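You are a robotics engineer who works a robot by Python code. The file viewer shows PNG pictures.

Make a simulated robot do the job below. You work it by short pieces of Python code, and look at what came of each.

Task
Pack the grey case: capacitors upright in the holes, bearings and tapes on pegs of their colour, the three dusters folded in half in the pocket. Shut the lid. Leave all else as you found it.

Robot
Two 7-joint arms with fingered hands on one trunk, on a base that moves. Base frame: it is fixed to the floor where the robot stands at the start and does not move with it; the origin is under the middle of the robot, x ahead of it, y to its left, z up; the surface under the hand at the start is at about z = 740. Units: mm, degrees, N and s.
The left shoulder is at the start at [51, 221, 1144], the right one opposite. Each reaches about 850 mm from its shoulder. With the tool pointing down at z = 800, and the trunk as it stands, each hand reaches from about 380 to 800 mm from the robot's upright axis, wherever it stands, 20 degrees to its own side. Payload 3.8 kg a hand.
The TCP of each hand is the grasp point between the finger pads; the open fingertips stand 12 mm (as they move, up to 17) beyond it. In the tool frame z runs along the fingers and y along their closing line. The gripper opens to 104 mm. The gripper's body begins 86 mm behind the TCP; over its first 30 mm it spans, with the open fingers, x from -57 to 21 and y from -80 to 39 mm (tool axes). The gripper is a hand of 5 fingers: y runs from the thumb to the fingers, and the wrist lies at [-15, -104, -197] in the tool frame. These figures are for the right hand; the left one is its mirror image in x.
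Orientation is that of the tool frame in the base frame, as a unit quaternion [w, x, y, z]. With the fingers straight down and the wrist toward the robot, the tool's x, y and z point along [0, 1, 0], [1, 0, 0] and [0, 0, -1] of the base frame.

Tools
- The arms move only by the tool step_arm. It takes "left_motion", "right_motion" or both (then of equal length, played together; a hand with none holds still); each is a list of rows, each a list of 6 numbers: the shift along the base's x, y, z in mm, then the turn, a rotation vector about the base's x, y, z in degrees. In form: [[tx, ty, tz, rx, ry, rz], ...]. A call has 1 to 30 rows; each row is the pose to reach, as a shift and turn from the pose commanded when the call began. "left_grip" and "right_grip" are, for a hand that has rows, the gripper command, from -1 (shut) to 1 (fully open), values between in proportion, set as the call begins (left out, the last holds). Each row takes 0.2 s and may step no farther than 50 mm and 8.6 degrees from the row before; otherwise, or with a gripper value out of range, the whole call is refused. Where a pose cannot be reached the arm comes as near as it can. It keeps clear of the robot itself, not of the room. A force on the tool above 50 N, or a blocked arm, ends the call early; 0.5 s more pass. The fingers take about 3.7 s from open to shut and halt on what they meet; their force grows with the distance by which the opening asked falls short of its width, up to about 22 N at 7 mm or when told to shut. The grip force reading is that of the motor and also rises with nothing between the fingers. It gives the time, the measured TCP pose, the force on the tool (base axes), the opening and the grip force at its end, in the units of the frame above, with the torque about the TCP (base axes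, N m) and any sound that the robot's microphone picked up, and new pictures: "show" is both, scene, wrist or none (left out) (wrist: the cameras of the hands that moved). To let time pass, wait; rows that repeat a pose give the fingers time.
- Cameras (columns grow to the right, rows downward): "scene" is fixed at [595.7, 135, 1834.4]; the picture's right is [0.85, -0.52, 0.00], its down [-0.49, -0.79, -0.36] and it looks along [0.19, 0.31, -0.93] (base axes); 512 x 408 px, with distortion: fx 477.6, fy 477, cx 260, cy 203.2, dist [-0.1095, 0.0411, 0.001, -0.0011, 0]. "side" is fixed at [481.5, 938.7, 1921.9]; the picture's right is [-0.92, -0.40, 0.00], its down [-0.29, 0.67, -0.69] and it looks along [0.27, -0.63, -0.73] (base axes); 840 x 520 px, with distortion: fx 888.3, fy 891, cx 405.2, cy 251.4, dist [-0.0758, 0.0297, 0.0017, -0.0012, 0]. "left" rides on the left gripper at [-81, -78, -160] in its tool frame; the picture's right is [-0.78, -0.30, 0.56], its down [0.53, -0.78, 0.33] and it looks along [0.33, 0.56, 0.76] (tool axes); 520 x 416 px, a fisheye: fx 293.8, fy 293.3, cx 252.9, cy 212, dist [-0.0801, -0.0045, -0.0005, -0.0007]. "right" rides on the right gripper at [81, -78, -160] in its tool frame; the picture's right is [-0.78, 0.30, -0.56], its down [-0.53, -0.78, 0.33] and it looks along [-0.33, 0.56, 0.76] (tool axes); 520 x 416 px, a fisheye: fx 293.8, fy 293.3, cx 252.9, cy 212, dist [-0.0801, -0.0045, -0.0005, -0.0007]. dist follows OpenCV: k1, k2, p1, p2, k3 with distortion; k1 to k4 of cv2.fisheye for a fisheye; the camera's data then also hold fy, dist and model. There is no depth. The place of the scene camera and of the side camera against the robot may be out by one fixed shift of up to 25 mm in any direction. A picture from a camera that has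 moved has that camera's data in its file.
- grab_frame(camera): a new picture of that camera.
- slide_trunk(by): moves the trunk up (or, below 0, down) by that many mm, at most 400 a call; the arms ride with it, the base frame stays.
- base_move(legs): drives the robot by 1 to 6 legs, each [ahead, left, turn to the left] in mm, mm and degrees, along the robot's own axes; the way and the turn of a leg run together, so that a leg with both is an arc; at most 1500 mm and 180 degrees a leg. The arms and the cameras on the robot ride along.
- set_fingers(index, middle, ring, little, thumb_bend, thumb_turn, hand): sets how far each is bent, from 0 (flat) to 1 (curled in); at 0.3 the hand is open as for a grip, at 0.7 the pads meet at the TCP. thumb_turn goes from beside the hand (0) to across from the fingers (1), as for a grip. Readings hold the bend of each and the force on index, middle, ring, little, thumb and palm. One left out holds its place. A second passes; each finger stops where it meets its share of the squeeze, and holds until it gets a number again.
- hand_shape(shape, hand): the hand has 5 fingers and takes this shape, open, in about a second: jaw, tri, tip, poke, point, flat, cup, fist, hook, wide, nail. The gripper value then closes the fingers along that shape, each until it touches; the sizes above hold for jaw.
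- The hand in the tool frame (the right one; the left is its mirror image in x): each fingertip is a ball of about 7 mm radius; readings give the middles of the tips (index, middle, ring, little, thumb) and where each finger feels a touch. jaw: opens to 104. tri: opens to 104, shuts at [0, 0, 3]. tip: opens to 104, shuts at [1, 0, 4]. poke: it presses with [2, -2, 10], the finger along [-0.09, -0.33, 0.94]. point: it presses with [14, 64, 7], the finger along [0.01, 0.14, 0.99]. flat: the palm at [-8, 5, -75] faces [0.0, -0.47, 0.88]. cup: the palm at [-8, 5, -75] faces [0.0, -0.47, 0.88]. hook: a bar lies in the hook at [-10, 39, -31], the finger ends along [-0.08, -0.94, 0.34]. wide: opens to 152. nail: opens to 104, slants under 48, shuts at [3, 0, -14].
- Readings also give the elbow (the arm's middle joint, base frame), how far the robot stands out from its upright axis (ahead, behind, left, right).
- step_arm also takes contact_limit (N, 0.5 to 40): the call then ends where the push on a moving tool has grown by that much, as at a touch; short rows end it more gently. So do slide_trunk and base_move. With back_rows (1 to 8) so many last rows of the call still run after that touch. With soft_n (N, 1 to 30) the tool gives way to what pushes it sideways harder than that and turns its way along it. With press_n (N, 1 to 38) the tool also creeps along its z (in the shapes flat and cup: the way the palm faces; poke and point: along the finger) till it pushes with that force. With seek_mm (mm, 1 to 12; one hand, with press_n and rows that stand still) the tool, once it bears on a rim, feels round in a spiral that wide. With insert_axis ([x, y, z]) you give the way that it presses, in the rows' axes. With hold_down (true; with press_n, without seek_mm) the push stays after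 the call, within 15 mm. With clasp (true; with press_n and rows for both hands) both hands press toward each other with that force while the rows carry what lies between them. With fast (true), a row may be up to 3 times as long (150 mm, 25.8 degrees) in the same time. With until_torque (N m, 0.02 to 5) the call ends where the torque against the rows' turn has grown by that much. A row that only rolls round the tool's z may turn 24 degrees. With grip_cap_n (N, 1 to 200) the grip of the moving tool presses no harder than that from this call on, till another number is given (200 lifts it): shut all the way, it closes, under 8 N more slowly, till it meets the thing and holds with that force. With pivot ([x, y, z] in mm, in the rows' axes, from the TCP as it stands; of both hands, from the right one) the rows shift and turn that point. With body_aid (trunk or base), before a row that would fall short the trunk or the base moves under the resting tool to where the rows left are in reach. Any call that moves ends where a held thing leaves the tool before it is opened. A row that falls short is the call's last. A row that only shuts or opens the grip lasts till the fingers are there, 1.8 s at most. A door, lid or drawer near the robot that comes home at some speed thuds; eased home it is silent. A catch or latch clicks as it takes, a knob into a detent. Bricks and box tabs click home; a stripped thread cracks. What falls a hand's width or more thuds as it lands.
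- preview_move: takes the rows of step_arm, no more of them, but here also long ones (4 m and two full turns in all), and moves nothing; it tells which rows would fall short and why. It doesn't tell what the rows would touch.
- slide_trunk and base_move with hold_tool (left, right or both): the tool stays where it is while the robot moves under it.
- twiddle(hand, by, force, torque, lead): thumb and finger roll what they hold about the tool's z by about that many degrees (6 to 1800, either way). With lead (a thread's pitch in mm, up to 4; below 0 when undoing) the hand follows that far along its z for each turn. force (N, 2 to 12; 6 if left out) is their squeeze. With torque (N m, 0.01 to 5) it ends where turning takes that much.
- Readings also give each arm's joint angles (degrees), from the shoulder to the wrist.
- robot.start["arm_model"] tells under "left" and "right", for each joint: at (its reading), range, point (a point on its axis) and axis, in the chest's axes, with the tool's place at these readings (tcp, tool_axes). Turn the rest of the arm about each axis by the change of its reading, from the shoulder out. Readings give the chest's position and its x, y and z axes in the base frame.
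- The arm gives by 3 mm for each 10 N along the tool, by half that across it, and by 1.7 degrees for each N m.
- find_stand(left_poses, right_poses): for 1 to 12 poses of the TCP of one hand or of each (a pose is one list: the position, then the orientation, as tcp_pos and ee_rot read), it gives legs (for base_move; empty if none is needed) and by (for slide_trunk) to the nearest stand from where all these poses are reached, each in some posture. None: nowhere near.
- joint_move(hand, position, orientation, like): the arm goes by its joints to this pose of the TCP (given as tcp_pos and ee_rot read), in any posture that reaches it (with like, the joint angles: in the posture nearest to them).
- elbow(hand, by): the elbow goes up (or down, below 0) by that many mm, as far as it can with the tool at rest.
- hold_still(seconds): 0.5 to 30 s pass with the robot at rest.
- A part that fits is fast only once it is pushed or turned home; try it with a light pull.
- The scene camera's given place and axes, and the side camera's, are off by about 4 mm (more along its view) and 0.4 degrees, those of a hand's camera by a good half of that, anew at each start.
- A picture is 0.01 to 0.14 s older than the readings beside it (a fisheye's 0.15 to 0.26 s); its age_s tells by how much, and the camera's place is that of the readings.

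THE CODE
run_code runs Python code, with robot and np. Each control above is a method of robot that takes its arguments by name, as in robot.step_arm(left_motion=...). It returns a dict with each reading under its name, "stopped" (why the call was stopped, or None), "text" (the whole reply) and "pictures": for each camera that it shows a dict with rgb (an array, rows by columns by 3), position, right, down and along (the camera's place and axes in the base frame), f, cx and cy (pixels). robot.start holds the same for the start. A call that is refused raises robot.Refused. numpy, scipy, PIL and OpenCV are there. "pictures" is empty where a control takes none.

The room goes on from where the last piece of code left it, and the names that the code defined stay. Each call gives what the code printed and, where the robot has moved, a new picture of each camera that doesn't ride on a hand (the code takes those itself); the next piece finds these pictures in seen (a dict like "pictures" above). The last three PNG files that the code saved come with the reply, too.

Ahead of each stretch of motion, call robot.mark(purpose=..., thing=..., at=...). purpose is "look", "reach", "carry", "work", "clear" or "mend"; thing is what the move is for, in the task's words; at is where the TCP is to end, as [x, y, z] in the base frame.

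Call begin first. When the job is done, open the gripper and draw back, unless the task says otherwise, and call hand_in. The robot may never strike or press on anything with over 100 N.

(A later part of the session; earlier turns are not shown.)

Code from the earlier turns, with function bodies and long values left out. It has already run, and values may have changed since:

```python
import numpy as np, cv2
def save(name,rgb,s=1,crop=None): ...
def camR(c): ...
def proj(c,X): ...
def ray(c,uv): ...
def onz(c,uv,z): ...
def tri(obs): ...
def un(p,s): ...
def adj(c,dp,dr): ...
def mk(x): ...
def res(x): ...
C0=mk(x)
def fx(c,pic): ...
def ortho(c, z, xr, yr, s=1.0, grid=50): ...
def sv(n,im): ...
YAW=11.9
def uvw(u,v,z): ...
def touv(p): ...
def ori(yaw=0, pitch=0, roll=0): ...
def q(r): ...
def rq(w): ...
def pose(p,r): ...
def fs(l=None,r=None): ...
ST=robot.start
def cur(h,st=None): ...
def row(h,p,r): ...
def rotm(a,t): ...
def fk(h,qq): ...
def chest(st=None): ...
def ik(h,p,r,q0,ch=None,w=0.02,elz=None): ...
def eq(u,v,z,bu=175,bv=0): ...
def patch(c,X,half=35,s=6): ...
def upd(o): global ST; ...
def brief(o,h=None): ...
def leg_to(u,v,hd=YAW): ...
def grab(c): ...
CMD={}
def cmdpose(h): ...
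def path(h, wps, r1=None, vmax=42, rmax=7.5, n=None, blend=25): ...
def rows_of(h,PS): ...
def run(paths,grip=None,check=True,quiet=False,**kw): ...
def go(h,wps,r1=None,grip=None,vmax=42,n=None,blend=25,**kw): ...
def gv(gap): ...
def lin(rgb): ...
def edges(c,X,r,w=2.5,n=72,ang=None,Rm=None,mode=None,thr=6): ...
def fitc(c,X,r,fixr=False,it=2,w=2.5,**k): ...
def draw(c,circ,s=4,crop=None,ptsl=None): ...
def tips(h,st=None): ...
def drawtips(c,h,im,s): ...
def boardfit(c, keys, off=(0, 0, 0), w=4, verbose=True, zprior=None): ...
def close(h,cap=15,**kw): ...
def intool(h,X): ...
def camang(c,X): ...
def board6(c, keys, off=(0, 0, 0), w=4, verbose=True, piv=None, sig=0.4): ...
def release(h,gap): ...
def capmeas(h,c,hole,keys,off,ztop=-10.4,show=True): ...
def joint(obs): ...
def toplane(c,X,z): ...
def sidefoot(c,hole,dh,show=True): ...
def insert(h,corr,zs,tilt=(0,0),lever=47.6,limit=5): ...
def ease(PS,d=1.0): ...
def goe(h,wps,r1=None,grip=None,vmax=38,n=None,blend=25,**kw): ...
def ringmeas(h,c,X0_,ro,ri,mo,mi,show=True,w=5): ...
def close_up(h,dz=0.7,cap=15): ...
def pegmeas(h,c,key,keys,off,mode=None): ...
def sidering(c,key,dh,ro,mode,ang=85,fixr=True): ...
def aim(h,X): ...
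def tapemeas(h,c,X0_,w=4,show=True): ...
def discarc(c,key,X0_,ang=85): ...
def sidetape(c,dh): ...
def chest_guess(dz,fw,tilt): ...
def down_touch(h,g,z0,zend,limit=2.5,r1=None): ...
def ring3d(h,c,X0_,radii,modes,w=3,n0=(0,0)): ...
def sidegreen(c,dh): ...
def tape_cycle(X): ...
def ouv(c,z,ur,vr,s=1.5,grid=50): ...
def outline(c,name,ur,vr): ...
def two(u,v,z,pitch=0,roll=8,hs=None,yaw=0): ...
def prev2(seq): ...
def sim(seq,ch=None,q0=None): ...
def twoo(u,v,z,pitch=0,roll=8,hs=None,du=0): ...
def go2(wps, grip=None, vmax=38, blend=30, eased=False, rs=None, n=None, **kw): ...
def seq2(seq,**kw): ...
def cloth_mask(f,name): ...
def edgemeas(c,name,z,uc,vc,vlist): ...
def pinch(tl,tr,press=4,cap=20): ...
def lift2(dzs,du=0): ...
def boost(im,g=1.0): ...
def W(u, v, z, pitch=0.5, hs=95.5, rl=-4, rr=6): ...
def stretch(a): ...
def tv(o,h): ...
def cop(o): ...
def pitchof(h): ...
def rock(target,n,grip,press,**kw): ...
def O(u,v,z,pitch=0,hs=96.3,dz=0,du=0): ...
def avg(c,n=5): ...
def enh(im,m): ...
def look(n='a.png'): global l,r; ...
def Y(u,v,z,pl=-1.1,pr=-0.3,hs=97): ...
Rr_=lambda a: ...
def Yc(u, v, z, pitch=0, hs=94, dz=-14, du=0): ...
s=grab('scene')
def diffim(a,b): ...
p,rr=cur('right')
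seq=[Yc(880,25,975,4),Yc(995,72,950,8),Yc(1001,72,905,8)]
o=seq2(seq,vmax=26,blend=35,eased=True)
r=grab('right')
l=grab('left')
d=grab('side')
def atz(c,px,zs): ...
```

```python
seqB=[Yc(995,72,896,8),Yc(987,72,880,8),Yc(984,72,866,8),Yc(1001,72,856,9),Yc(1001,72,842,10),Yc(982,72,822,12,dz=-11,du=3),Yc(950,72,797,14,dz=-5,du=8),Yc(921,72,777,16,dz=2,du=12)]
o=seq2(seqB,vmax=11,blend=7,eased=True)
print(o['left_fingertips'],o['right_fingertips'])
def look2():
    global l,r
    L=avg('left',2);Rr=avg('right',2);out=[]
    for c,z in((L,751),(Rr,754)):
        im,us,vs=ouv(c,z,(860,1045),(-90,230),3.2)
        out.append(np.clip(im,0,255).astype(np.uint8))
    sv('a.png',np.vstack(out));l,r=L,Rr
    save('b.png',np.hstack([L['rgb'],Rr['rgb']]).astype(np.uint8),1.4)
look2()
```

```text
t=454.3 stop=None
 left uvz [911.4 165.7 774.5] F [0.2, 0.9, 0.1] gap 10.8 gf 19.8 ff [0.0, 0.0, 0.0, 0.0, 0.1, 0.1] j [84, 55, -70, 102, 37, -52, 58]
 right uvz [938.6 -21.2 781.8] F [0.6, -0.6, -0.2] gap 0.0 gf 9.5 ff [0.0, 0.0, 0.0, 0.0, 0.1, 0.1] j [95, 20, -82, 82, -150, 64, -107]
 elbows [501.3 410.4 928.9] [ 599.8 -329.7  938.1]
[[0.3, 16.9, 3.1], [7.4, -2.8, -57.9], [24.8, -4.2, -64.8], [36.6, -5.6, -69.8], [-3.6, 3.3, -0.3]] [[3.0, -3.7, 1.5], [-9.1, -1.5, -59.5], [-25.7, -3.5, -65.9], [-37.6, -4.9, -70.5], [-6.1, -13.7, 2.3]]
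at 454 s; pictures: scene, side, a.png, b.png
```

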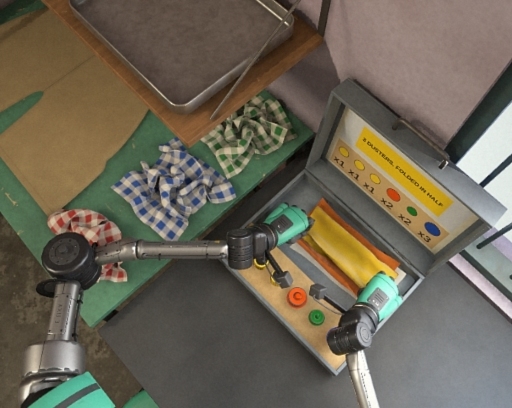

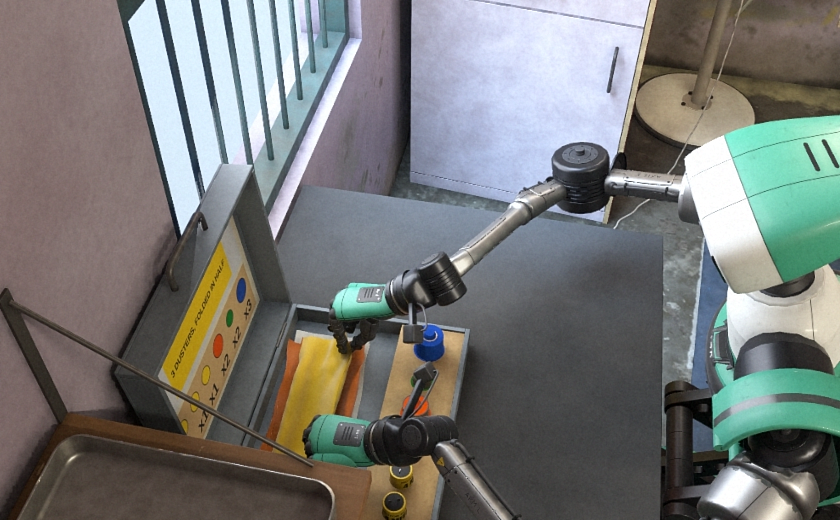

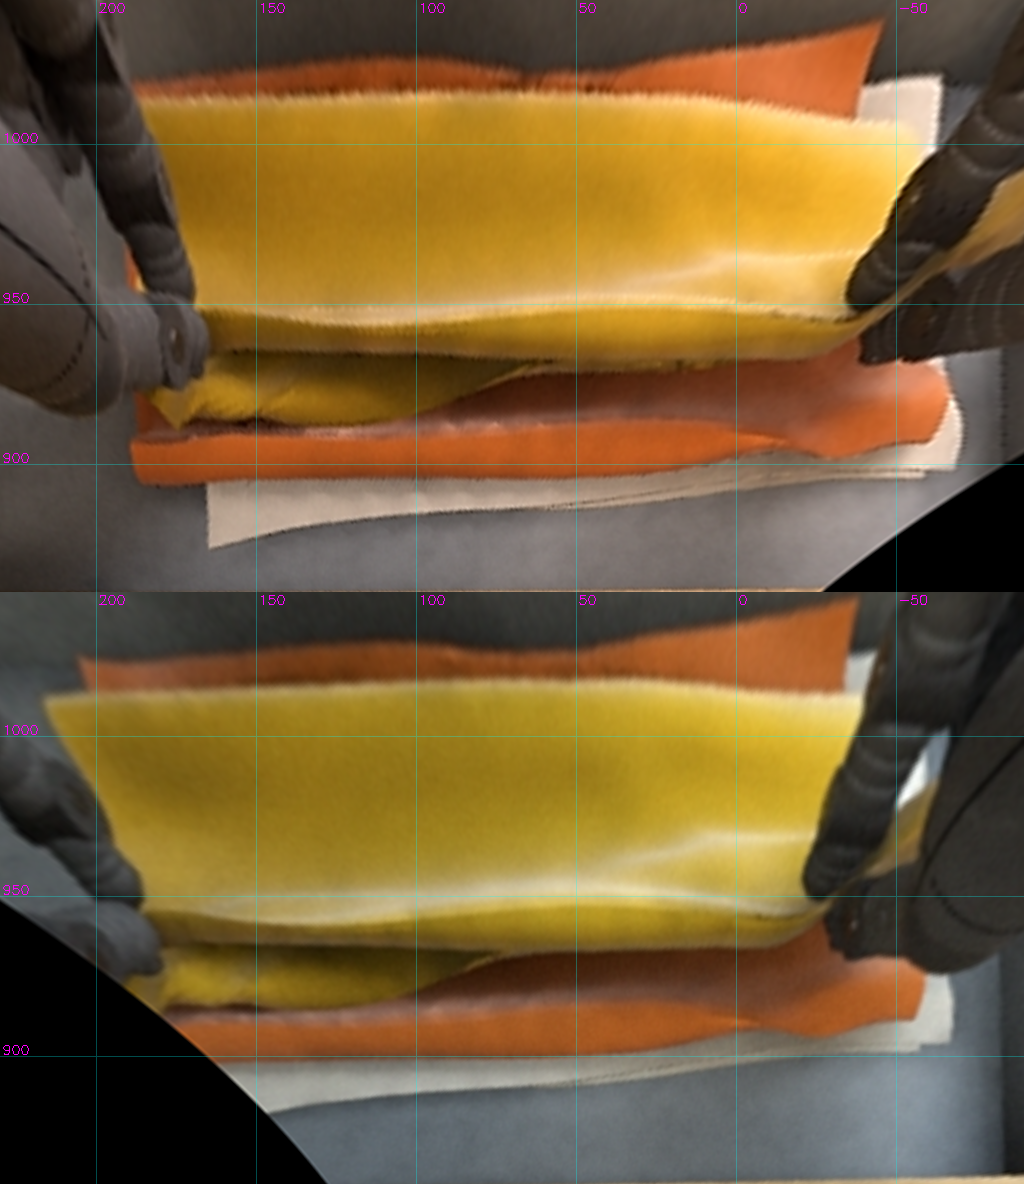

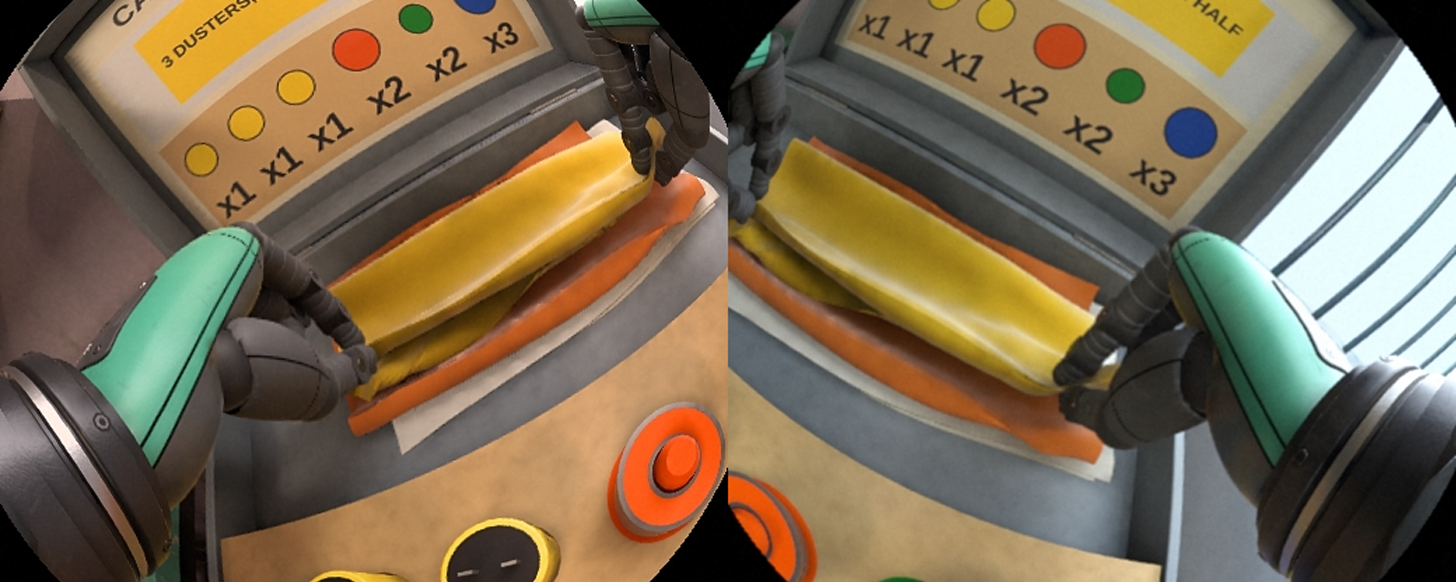

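```python
o=seq2([Yc(913,72,775,9,dz=2,du=9,hs=95)],vmax=8)
robot.mark(purpose='clear',thing='yellow duster',at=[float(x) for x in uvw(890,172,880)])
o=run({h:[cmdpose(h)] for h in('left','right')},grip=gv(26),check=False,grip_cap_n=20)
o=seq2([Yc(903,72,779,6,dz=1,du=2,hs=96),Yc(898,72,805,3,dz=2,du=0,hs=98),Yc(895,72,880,0,dz=3,hs=106)],vmax=18,blend=10,eased=True)
look2()
d=grab('side');save('c.png',d['rgb'],4,(220,290,420,500))
```

```text
t=455.4 stop=None
 left uvz [903.2 167.1 774.1] F [0.7, -0.2, -0.3] gap 10.8 gf 20.0 ff [0.0, 0.1, 0.0, 0.0, 0.0, 0.0] j [86, 54, -70, 99, 47, -58, 52]
 right uvz [927.9 -23.1 778.8] F [0.6, 0.5, 0.6] gap 0.0 gf 9.5 ff [0.1, 0.0, 0.1, 0.0, 0.0, 0.0] j [96, 19, -80, 80, -141, 67, -112]
 elbows [509.7 405.5 935.2] [ 601.9 -325.2  943. ]
t=457.0 stop=None
 left uvz [903.4 167.1 773.6] F [0.3, 0.6, -0.4] gap 28.1 gf 0.0 ff [0.1, 0.0, 0.1, 0.0, 0.1, 0.0] j [86, 54, -70, 99, 47, -58, 52]
 right uvz [928.7 -22.9 778.5] F [0.6, -0.9, 0.2] gap 26.0 gf 0.0 ff [0.0, 0.0, 0.1, 0.0, 0.1, 0.0] j [96, 19, -80, 80, -141, 66, -112]
t=459.2 stop=None
 left uvz [885.2 177.7 879.9] F [0.4, -0.4, -0.6] gap 28.1 gf 0.0 ff [0.0, 0.0, 0.0, 0.1, 0.0, 0.0] j [99, 52, -64, 95, 65, -76, 43]
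 right uvz [901.6 -33.9 883.6] F [0.4, -0.8, 0.4] gap 26.0 gf 0.0 ff [0.0, 0.0, 0.1, 0.0, 0.0, 0.0] j [106, 19, -73, 80, -124, 81, -121]
 elbows [526.7 399.  976.9] [ 608.2 -325.5  995.8]
at 459 s; pictures: scene, side, a.png, b.png, c.png
```

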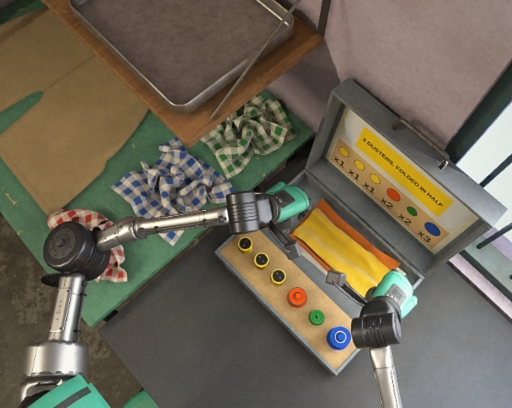

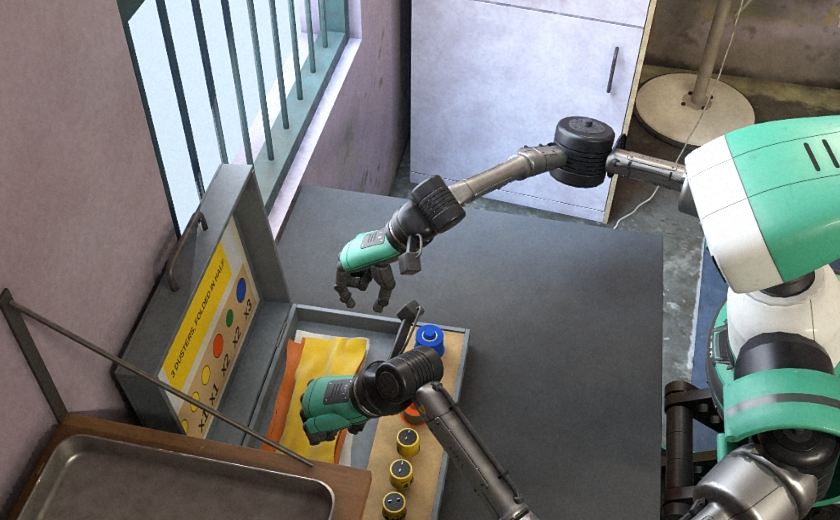

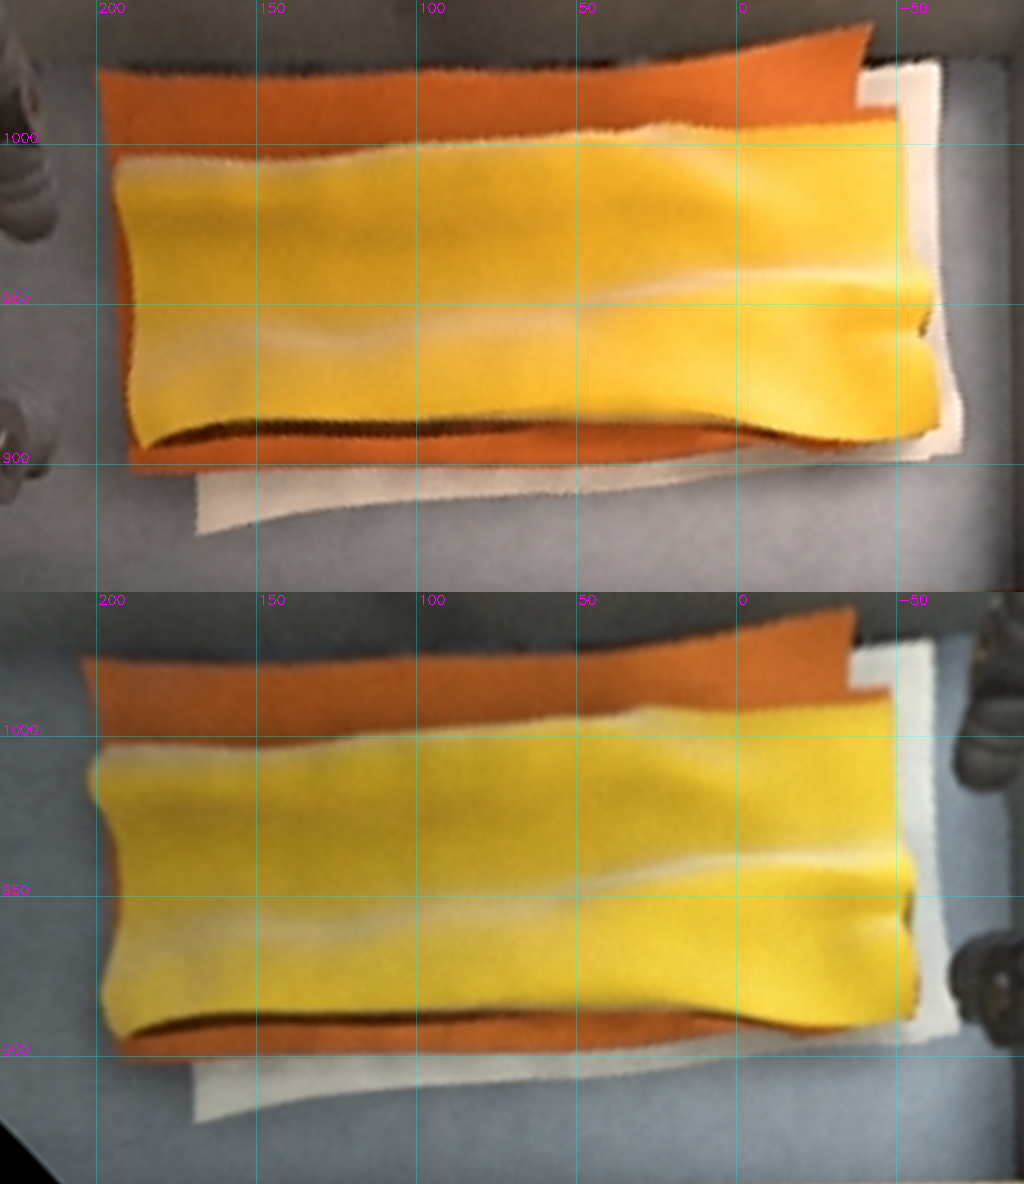

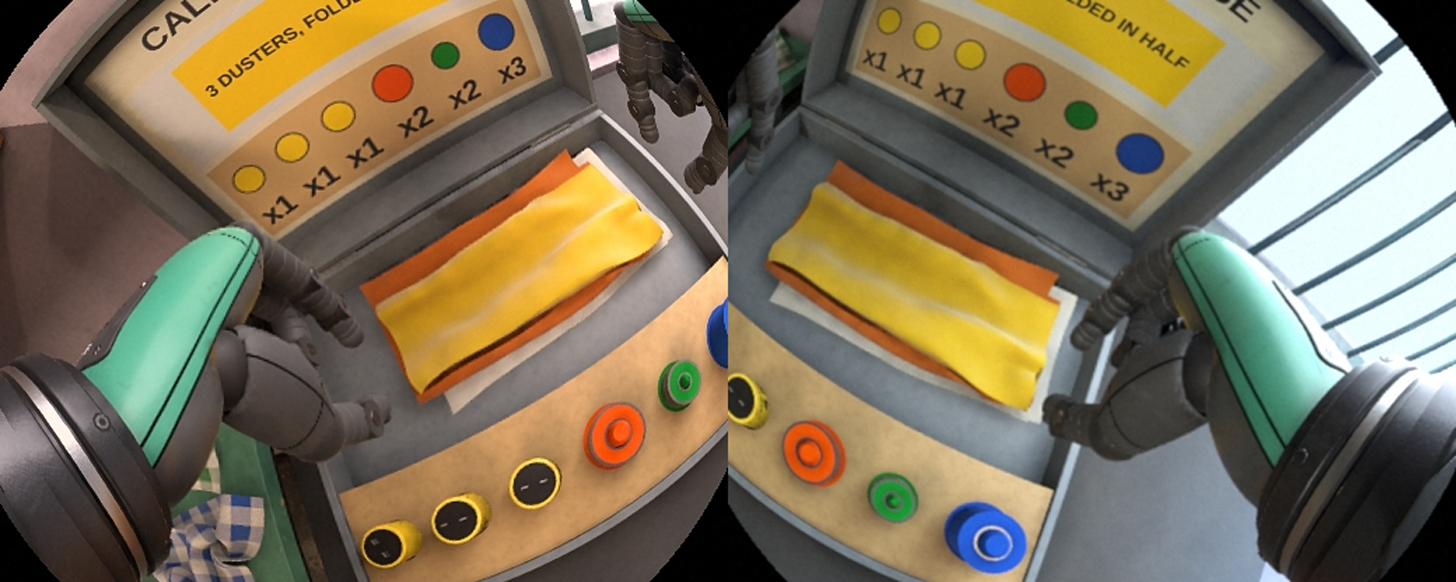

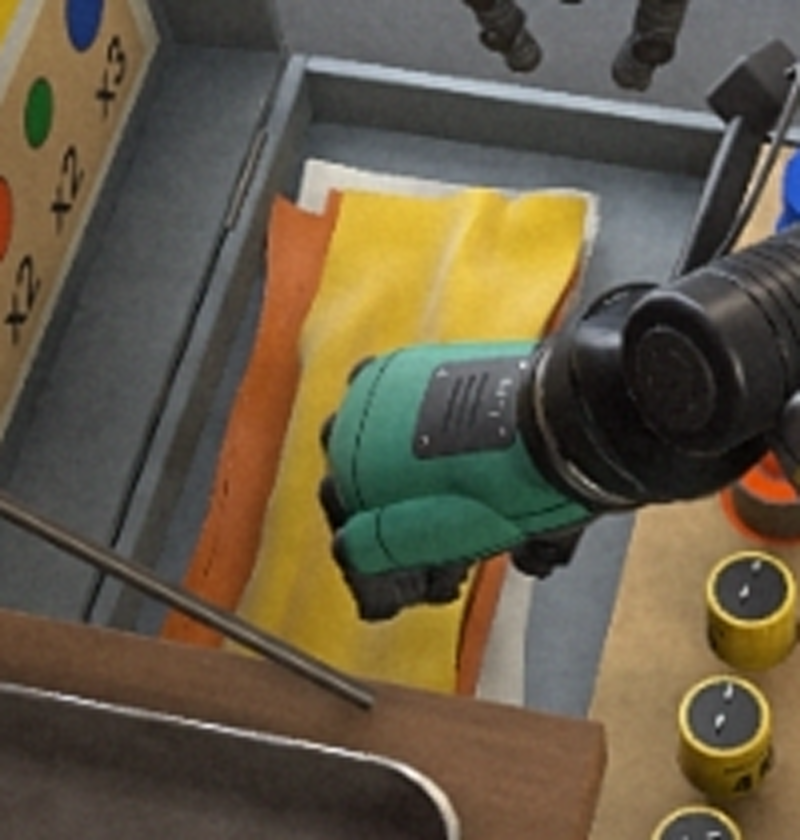

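```python
robot.mark(purpose='mend',thing='yellow duster',at=[float(x) for x in uvw(918,163,769)])
rl=ori(YAW,-3.5,-6)
o=go2({'left':[uvw(915,164,820),uvw(918,163,770)],'right':[uvw(915,-36,860)]},rs={'left':rl,'right':ori(YAW,0,6)},vmax=20,blend=20,eased=True,grip={'left':gv(37),'right':gv(37)})
print(np.round([touv(t) for t in tips('left')],1)[[0,4]].tolist())
r=grab('right');l=grab('left')
save('b.png',np.hstack([l['rgb'][160:330,170:370],r['rgb'][110:280,0:200]]),3.6)
```

```text
t=461.1 stop=None
 left uvz [918.  163.  769.9] F [0.4, -0.6, -0.7] gap 36.3 gf 0.0 ff [0.1, 0.0, 0.1, 0.0, 0.0, 0.0] j [91, 44, -69, 84, 60, -66, 41]
 right uvz [914.6 -36.1 860.4] F [0.3, -0.5, 0.4] gap 36.6 gf 0.1 ff [0.0, 0.0, 0.1, 0.0, 0.1, 0.0] j [104, 18, -74, 76, -126, 78, -122]
 elbows [544.8 370.6 941.9] [ 607.8 -321.2  986.8]
[[943.0, 162.9, 764.7], [891.7, 163.1, 768.4]]
at 461 s; pictures: scene, side, b.png
```

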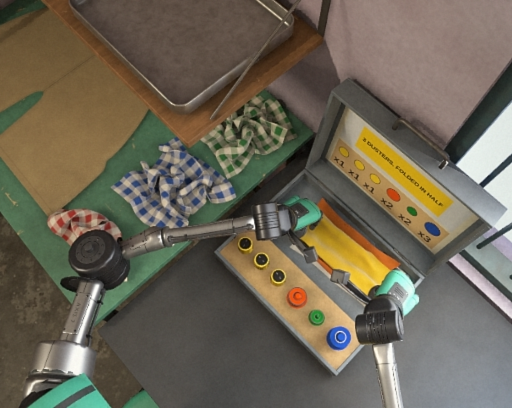

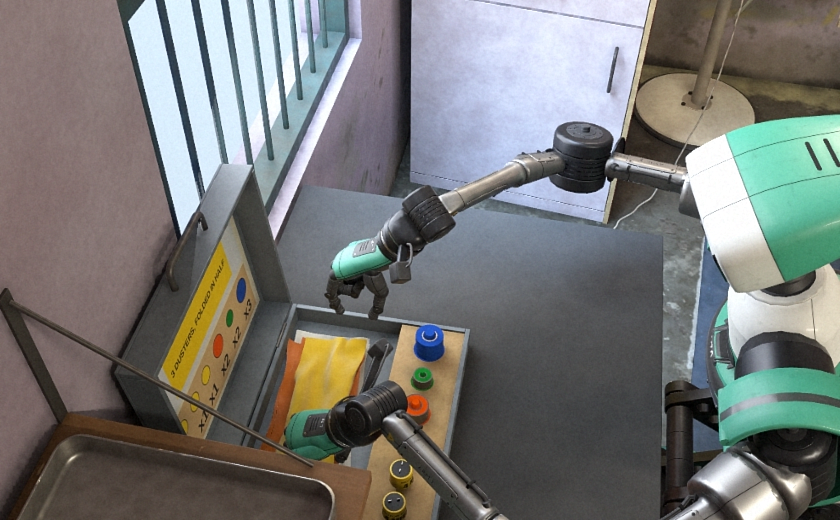

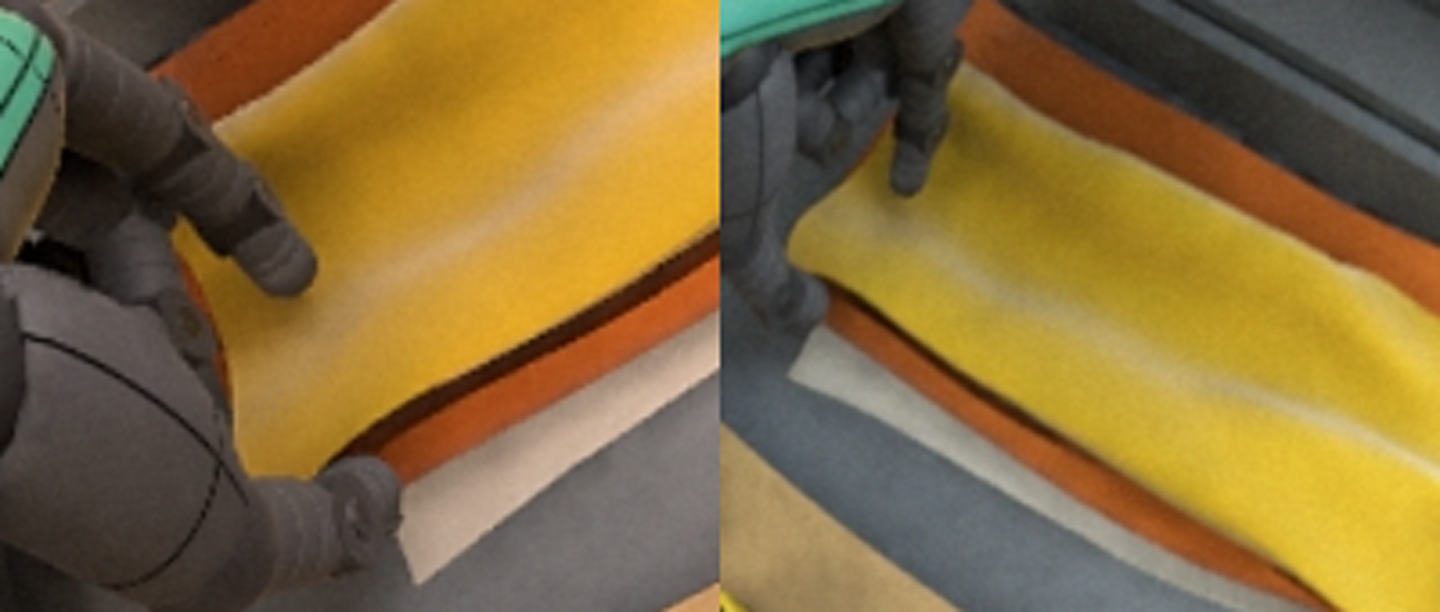

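```python
o=run({'left':[(uvw(918,163,767.5),rl)]+[(uvw(918,163,766.8),rl)]*8},grip=-1,grip_cap_n=12)
print(o['left_fingertips'],np.round([touv(t) for t in tips('left')],1)[[0,4]].tolist())
r=grab('right');l=grab('left')
save('b.png',np.hstack([l['rgb'][160:330,170:370],r['rgb'][110:280,0:200]]),3.6)
```

```text
t=463.4 stop=None
 left uvz [918.4 163.2 767.3] F [0.5, -0.4, -0.4] gap 0.0 gf 11.7 ff [0.1, 0.0, 0.0, 0.1, 0.0, 0.0] j [91, 44, -69, 83, 60, -66, 41]
[[-2.4, 1.4, 4.2], [9.4, -4.0, -49.7], [25.5, -6.9, -57.1], [36.0, -8.3, -64.3], [0.0, -10.8, 4.3]] [[919.6, 160.4, 763.3], [907.4, 162.8, 763.7]]
at 463 s; pictures: scene, side, b.png
```

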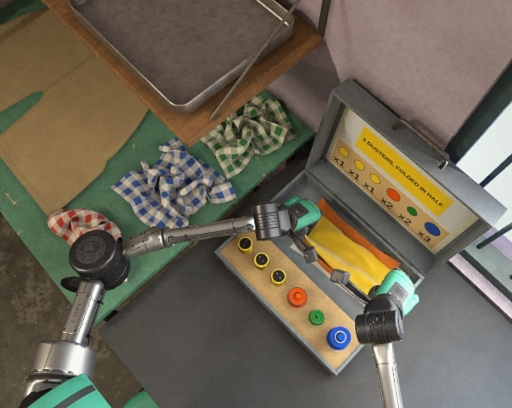

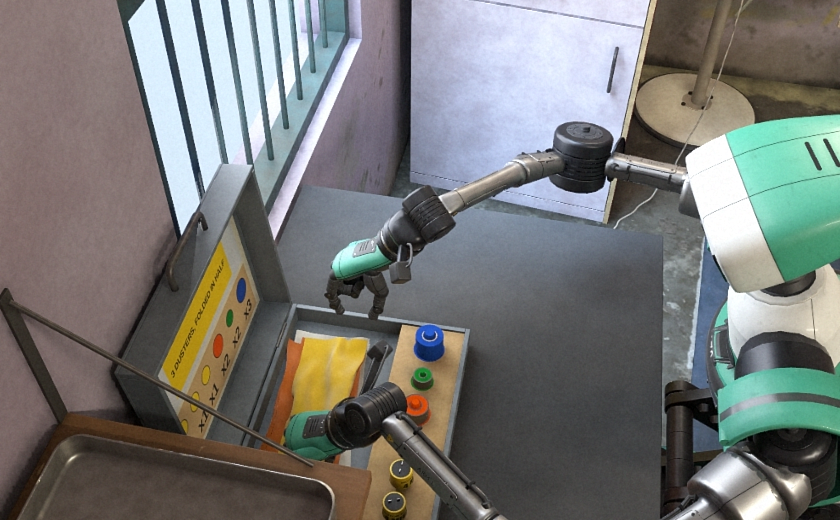

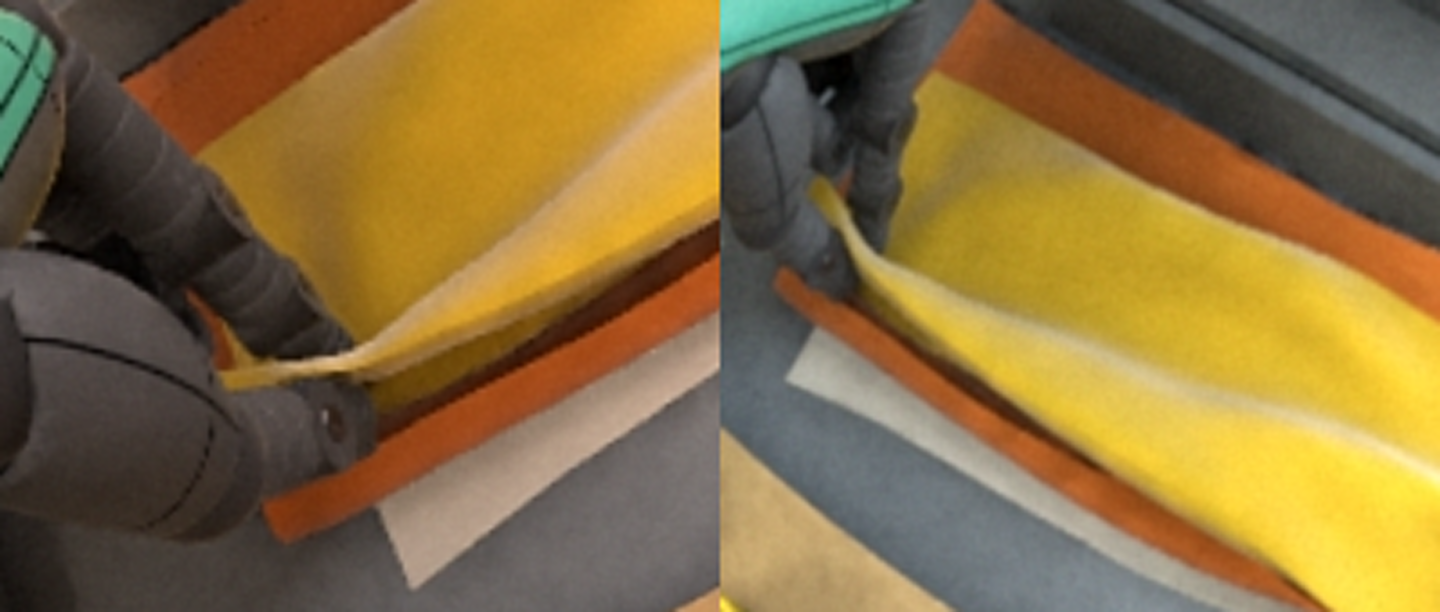

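```python
o=run({'left':[(uvw(918+du,163-du*0.2,767+dz),rl) for du,dz in((1,4),(4,11),(10,20),(17,28),(22,33),(24,35),(24.2,35.2))]})
look2();d=grab('side');save('c.png',d['rgb'],6,(270,300,400,440))
```

```text
t=465.0 stop=None
 left uvz [942.7 158.3 801.9] F [0.4, -0.4, -0.8] gap 0.0 gf 11.6 ff [0.0, 0.0, 0.0, 0.0, 0.1, 0.0] j [95, 39, -68, 76, 61, -69, 37]
at 465 s; pictures: scene, side, a.png, b.png, c.png
```

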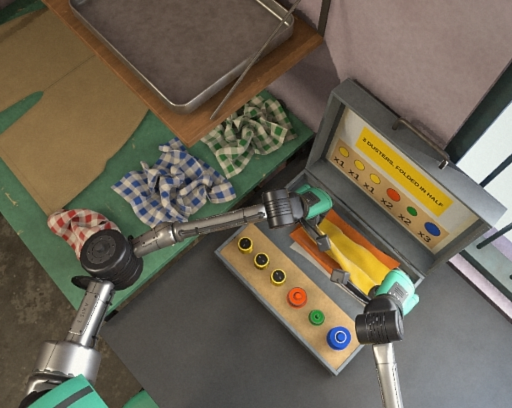

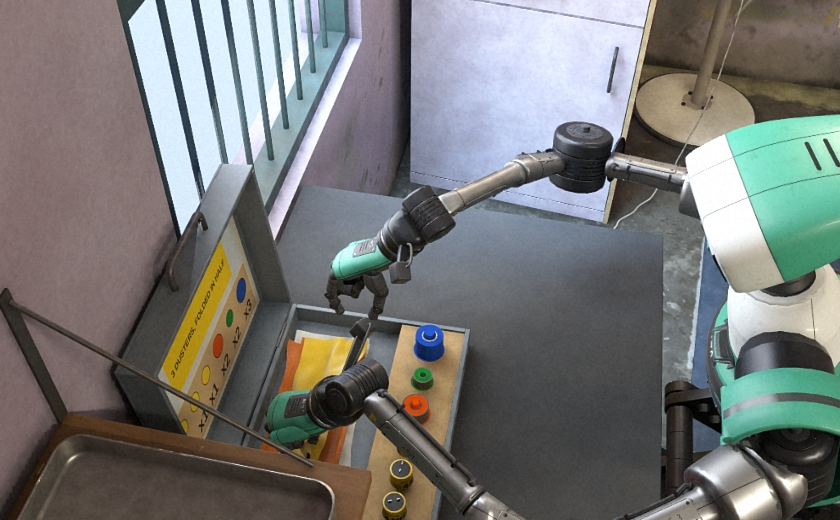

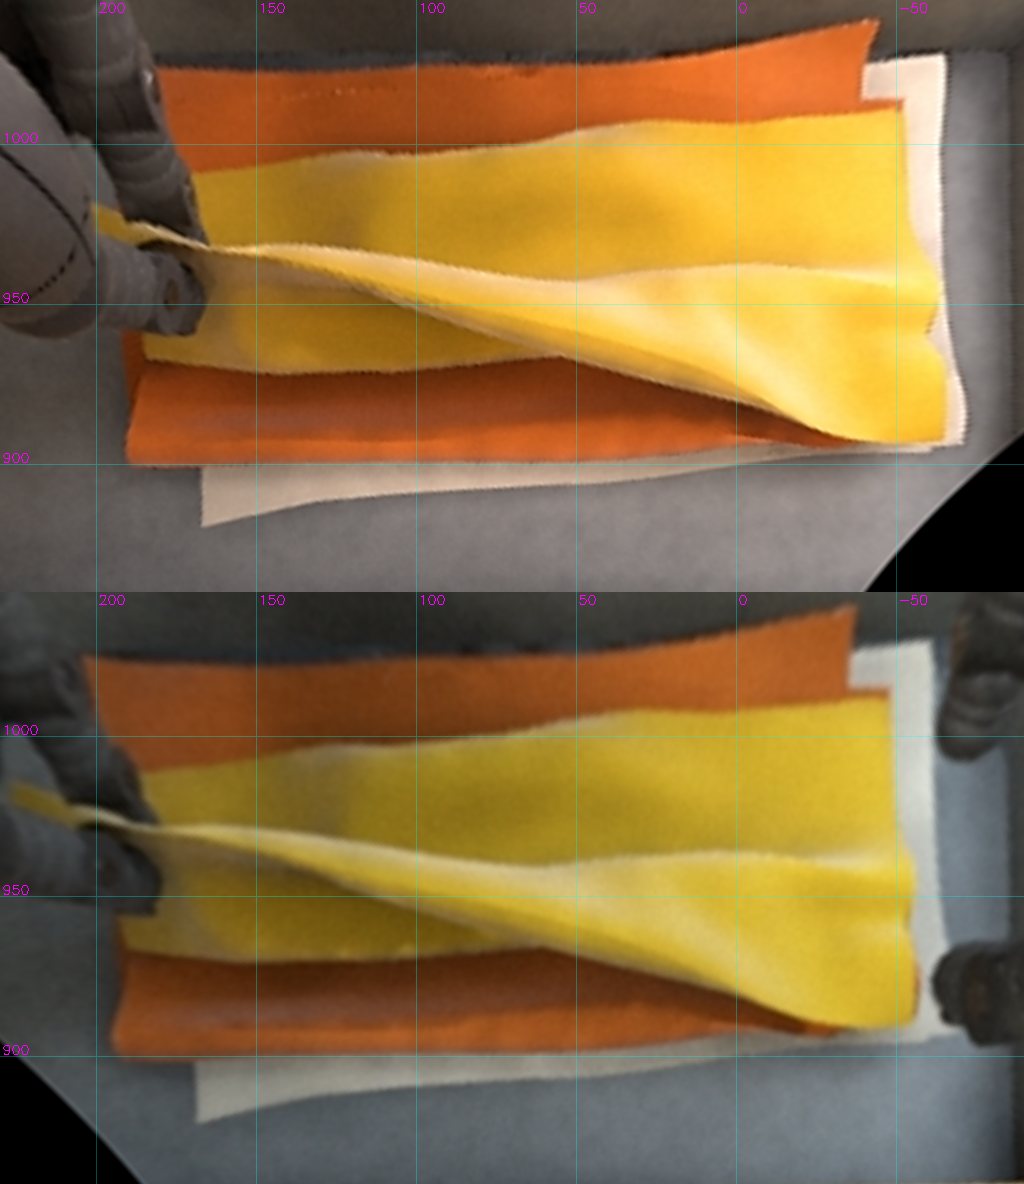

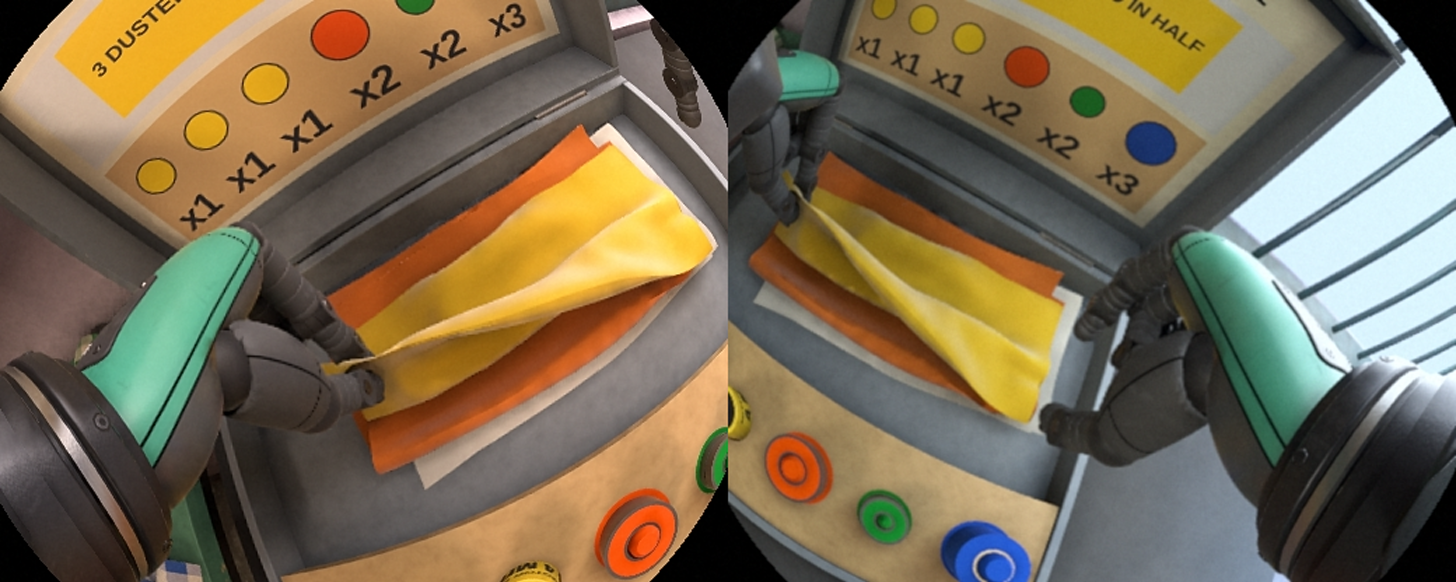

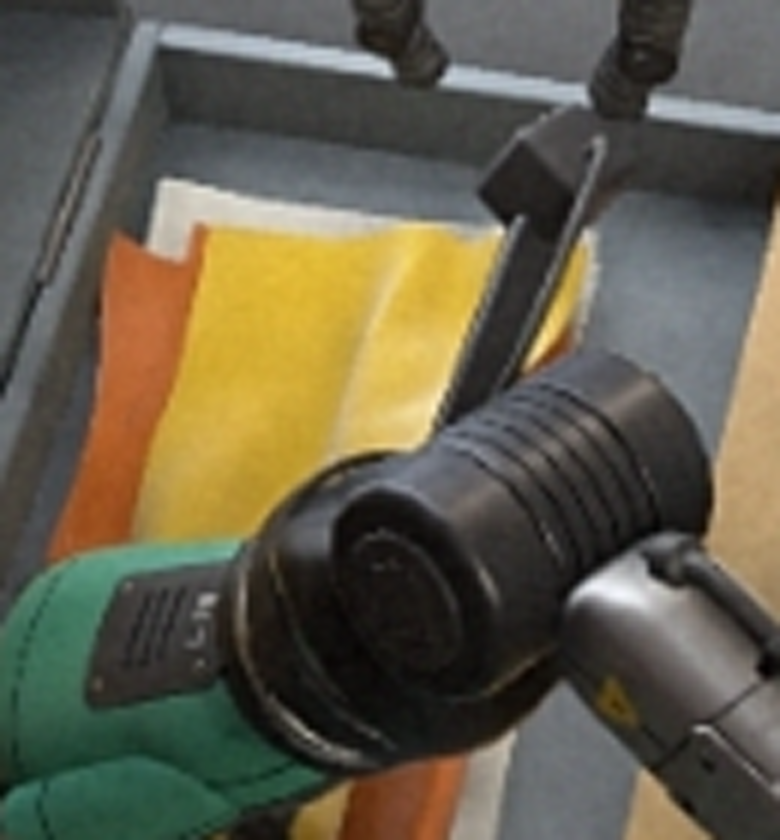

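```python
import inspect
look2()
s=grab('scene');d=grab('side')
a=cv2.resize(s['rgb'],None,fx=1.6,fy=1.6,interpolation=cv2.INTER_CUBIC);b=cv2.resize(d['rgb'],None,fx=1.25,fy=1.25,interpolation=cv2.INTER_CUBIC)
hh=max(a.shape[0],b.shape[0])
sv('c.png',np.hstack([np.pad(a,((0,hh-a.shape[0]),(0,0),(0,0))),np.pad(b,((0,hh-b.shape[0]),(0,0),(0,0)))]))
brief(ST)
for h in('left','right'): print(np.round([touv(x) for x in tips(h)],1))
```

```text
t=465.0 stop=None
 left uvz [942.7 158.3 801.9] F [0.4, -0.4, -0.8] gap 0.0 gf 11.6 ff [0.0, 0.0, 0.0, 0.0, 0.1, 0.0] j [95, 39, -68, 76, 61, -69, 37]
 right uvz [914.6 -35.8 860.6] F [0.4, -0.7, 0.5] gap 36.6 gf 0.0 ff [0.0, 0.1, 0.0, 0.1, 0.0, 0.1] j [104, 18, -74, 76, -126, 78, -122]
[[945.3 156.1 798. ]
 [943.3 172.5 858.6]
 [942.1 190.9 864.5]
 [940.4 201.7 867.4]
 [932.1 157.9 798. ]]
[[940.2 -35.3 856. ]
 [910.6 -49.9 906.6]
 [907.3 -66.4 913. ]
 [906.6 -77.2 918. ]
 [888.3 -35.1 857.4]]
at 465 s; pictures: a.png, b.png, c.png
```

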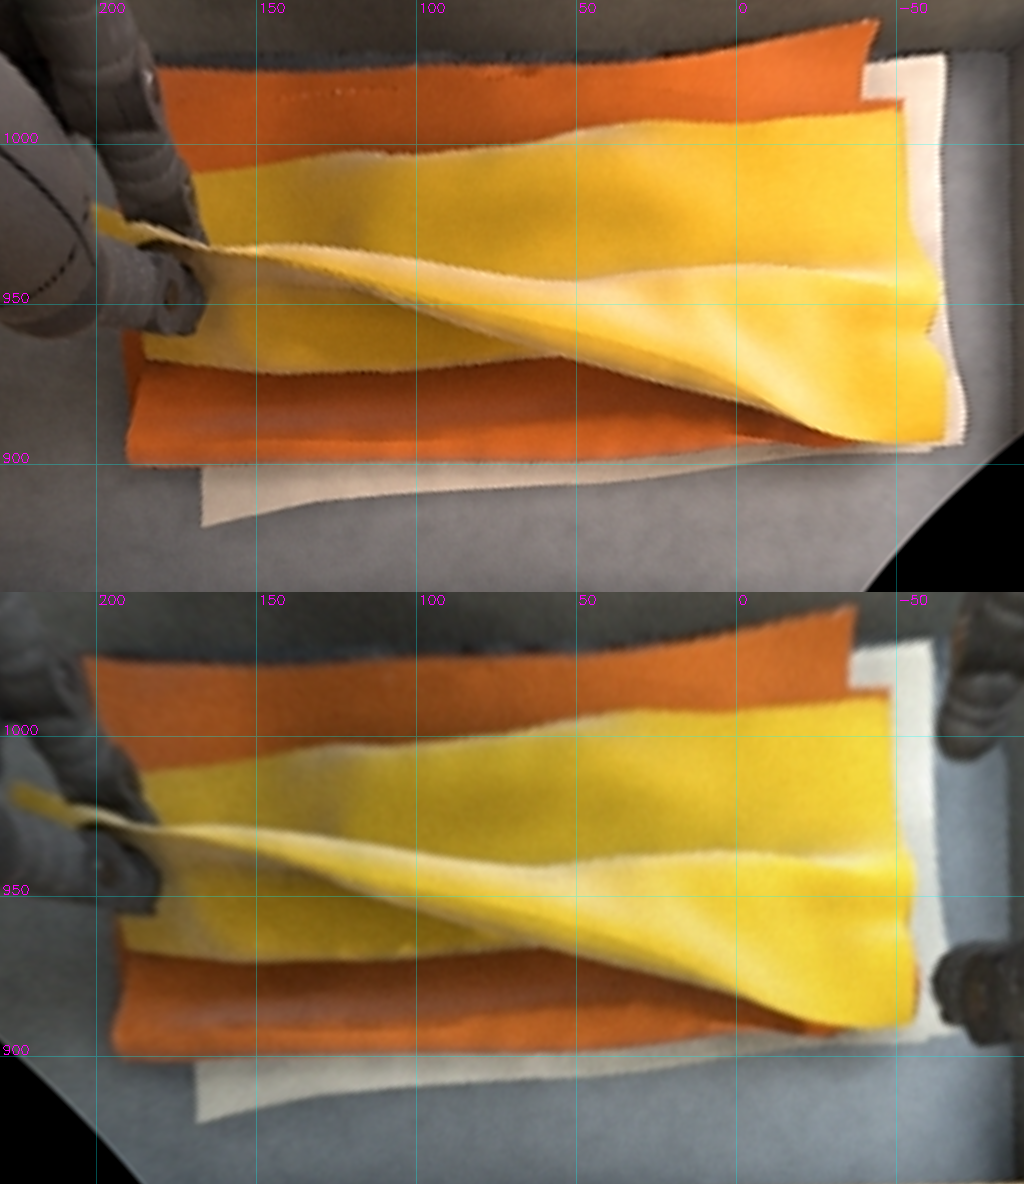

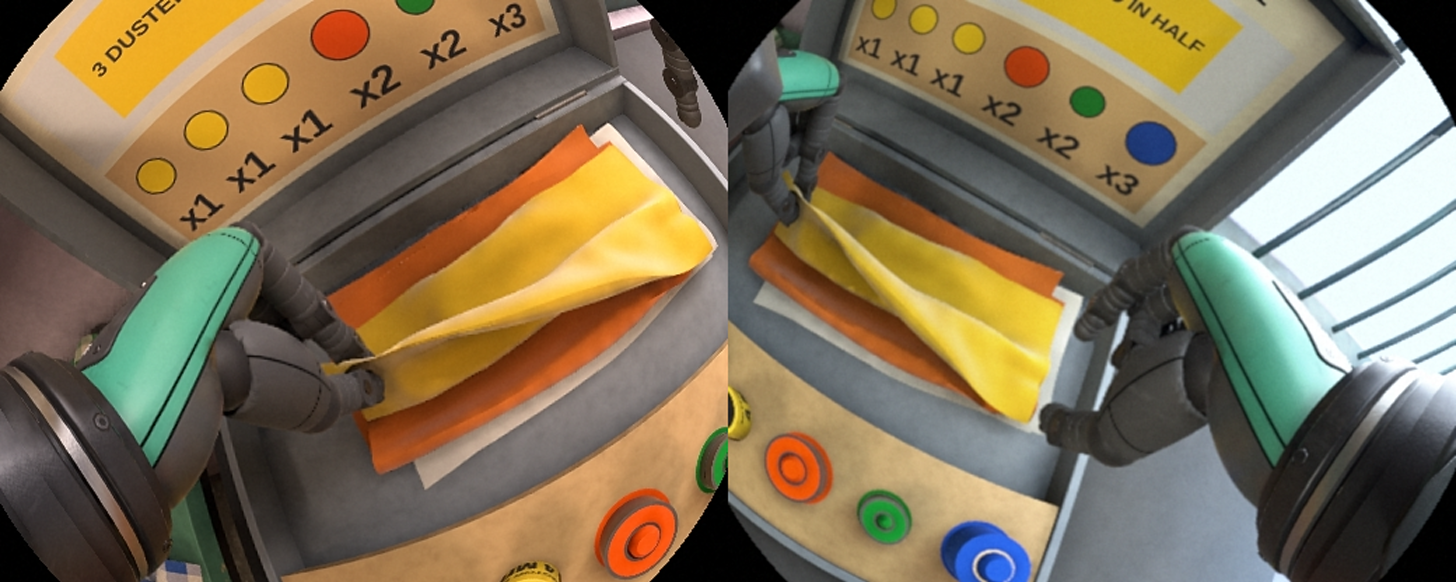

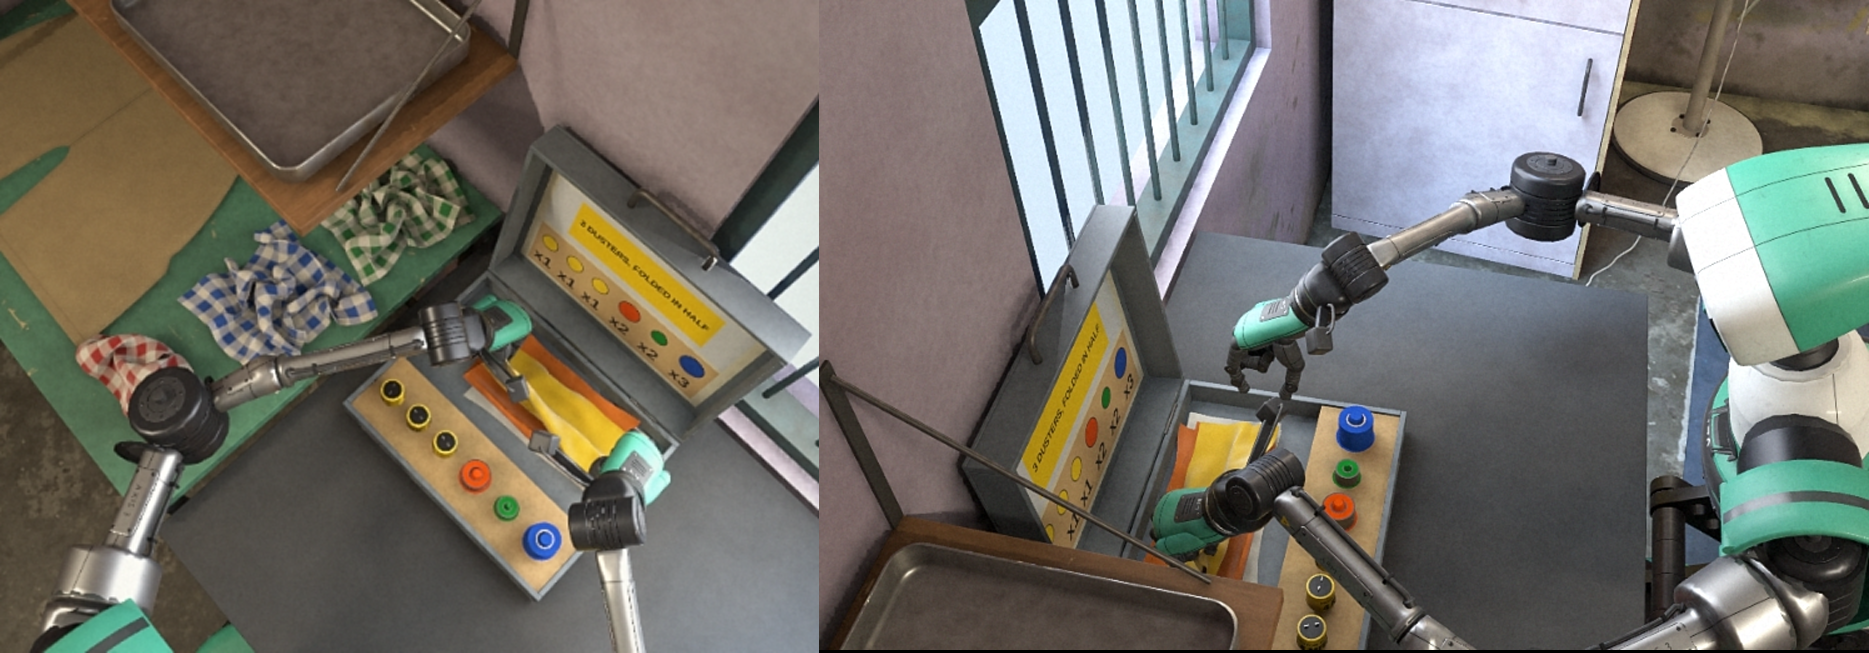

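```python
tgt=uvw(951,-29,768.5)
robot.mark(purpose='mend',thing='yellow duster',at=tgt.tolist())
o=go('right',[uvw(951,-29,800),uvw(951,-29,782)],ori(YAW,0,6),grip=gv(27),vmax=25,blend=20)
look2()
for h in('left','right'): print(np.round([touv(x) for x in tips(h)],1)[[0,4]])
```

```text
t=466.4 stop=None
 right uvz [950.8 -28.5 783.1] F [0.5, -0.3, -0.1] gap 26.7 gf 0.0 ff [0.0, 0.1, 0.0, 0.0, 0.0, 0.0] j [99, 13, -78, 64, -129, 67, -124]
[[945.2 156.  798. ]
 [931.9 157.8 798. ]]
[[970.9 -28.1 778.9]
 [929.5 -27.6 780.6]]
at 466 s; pictures: scene, side, a.png, b.png
```

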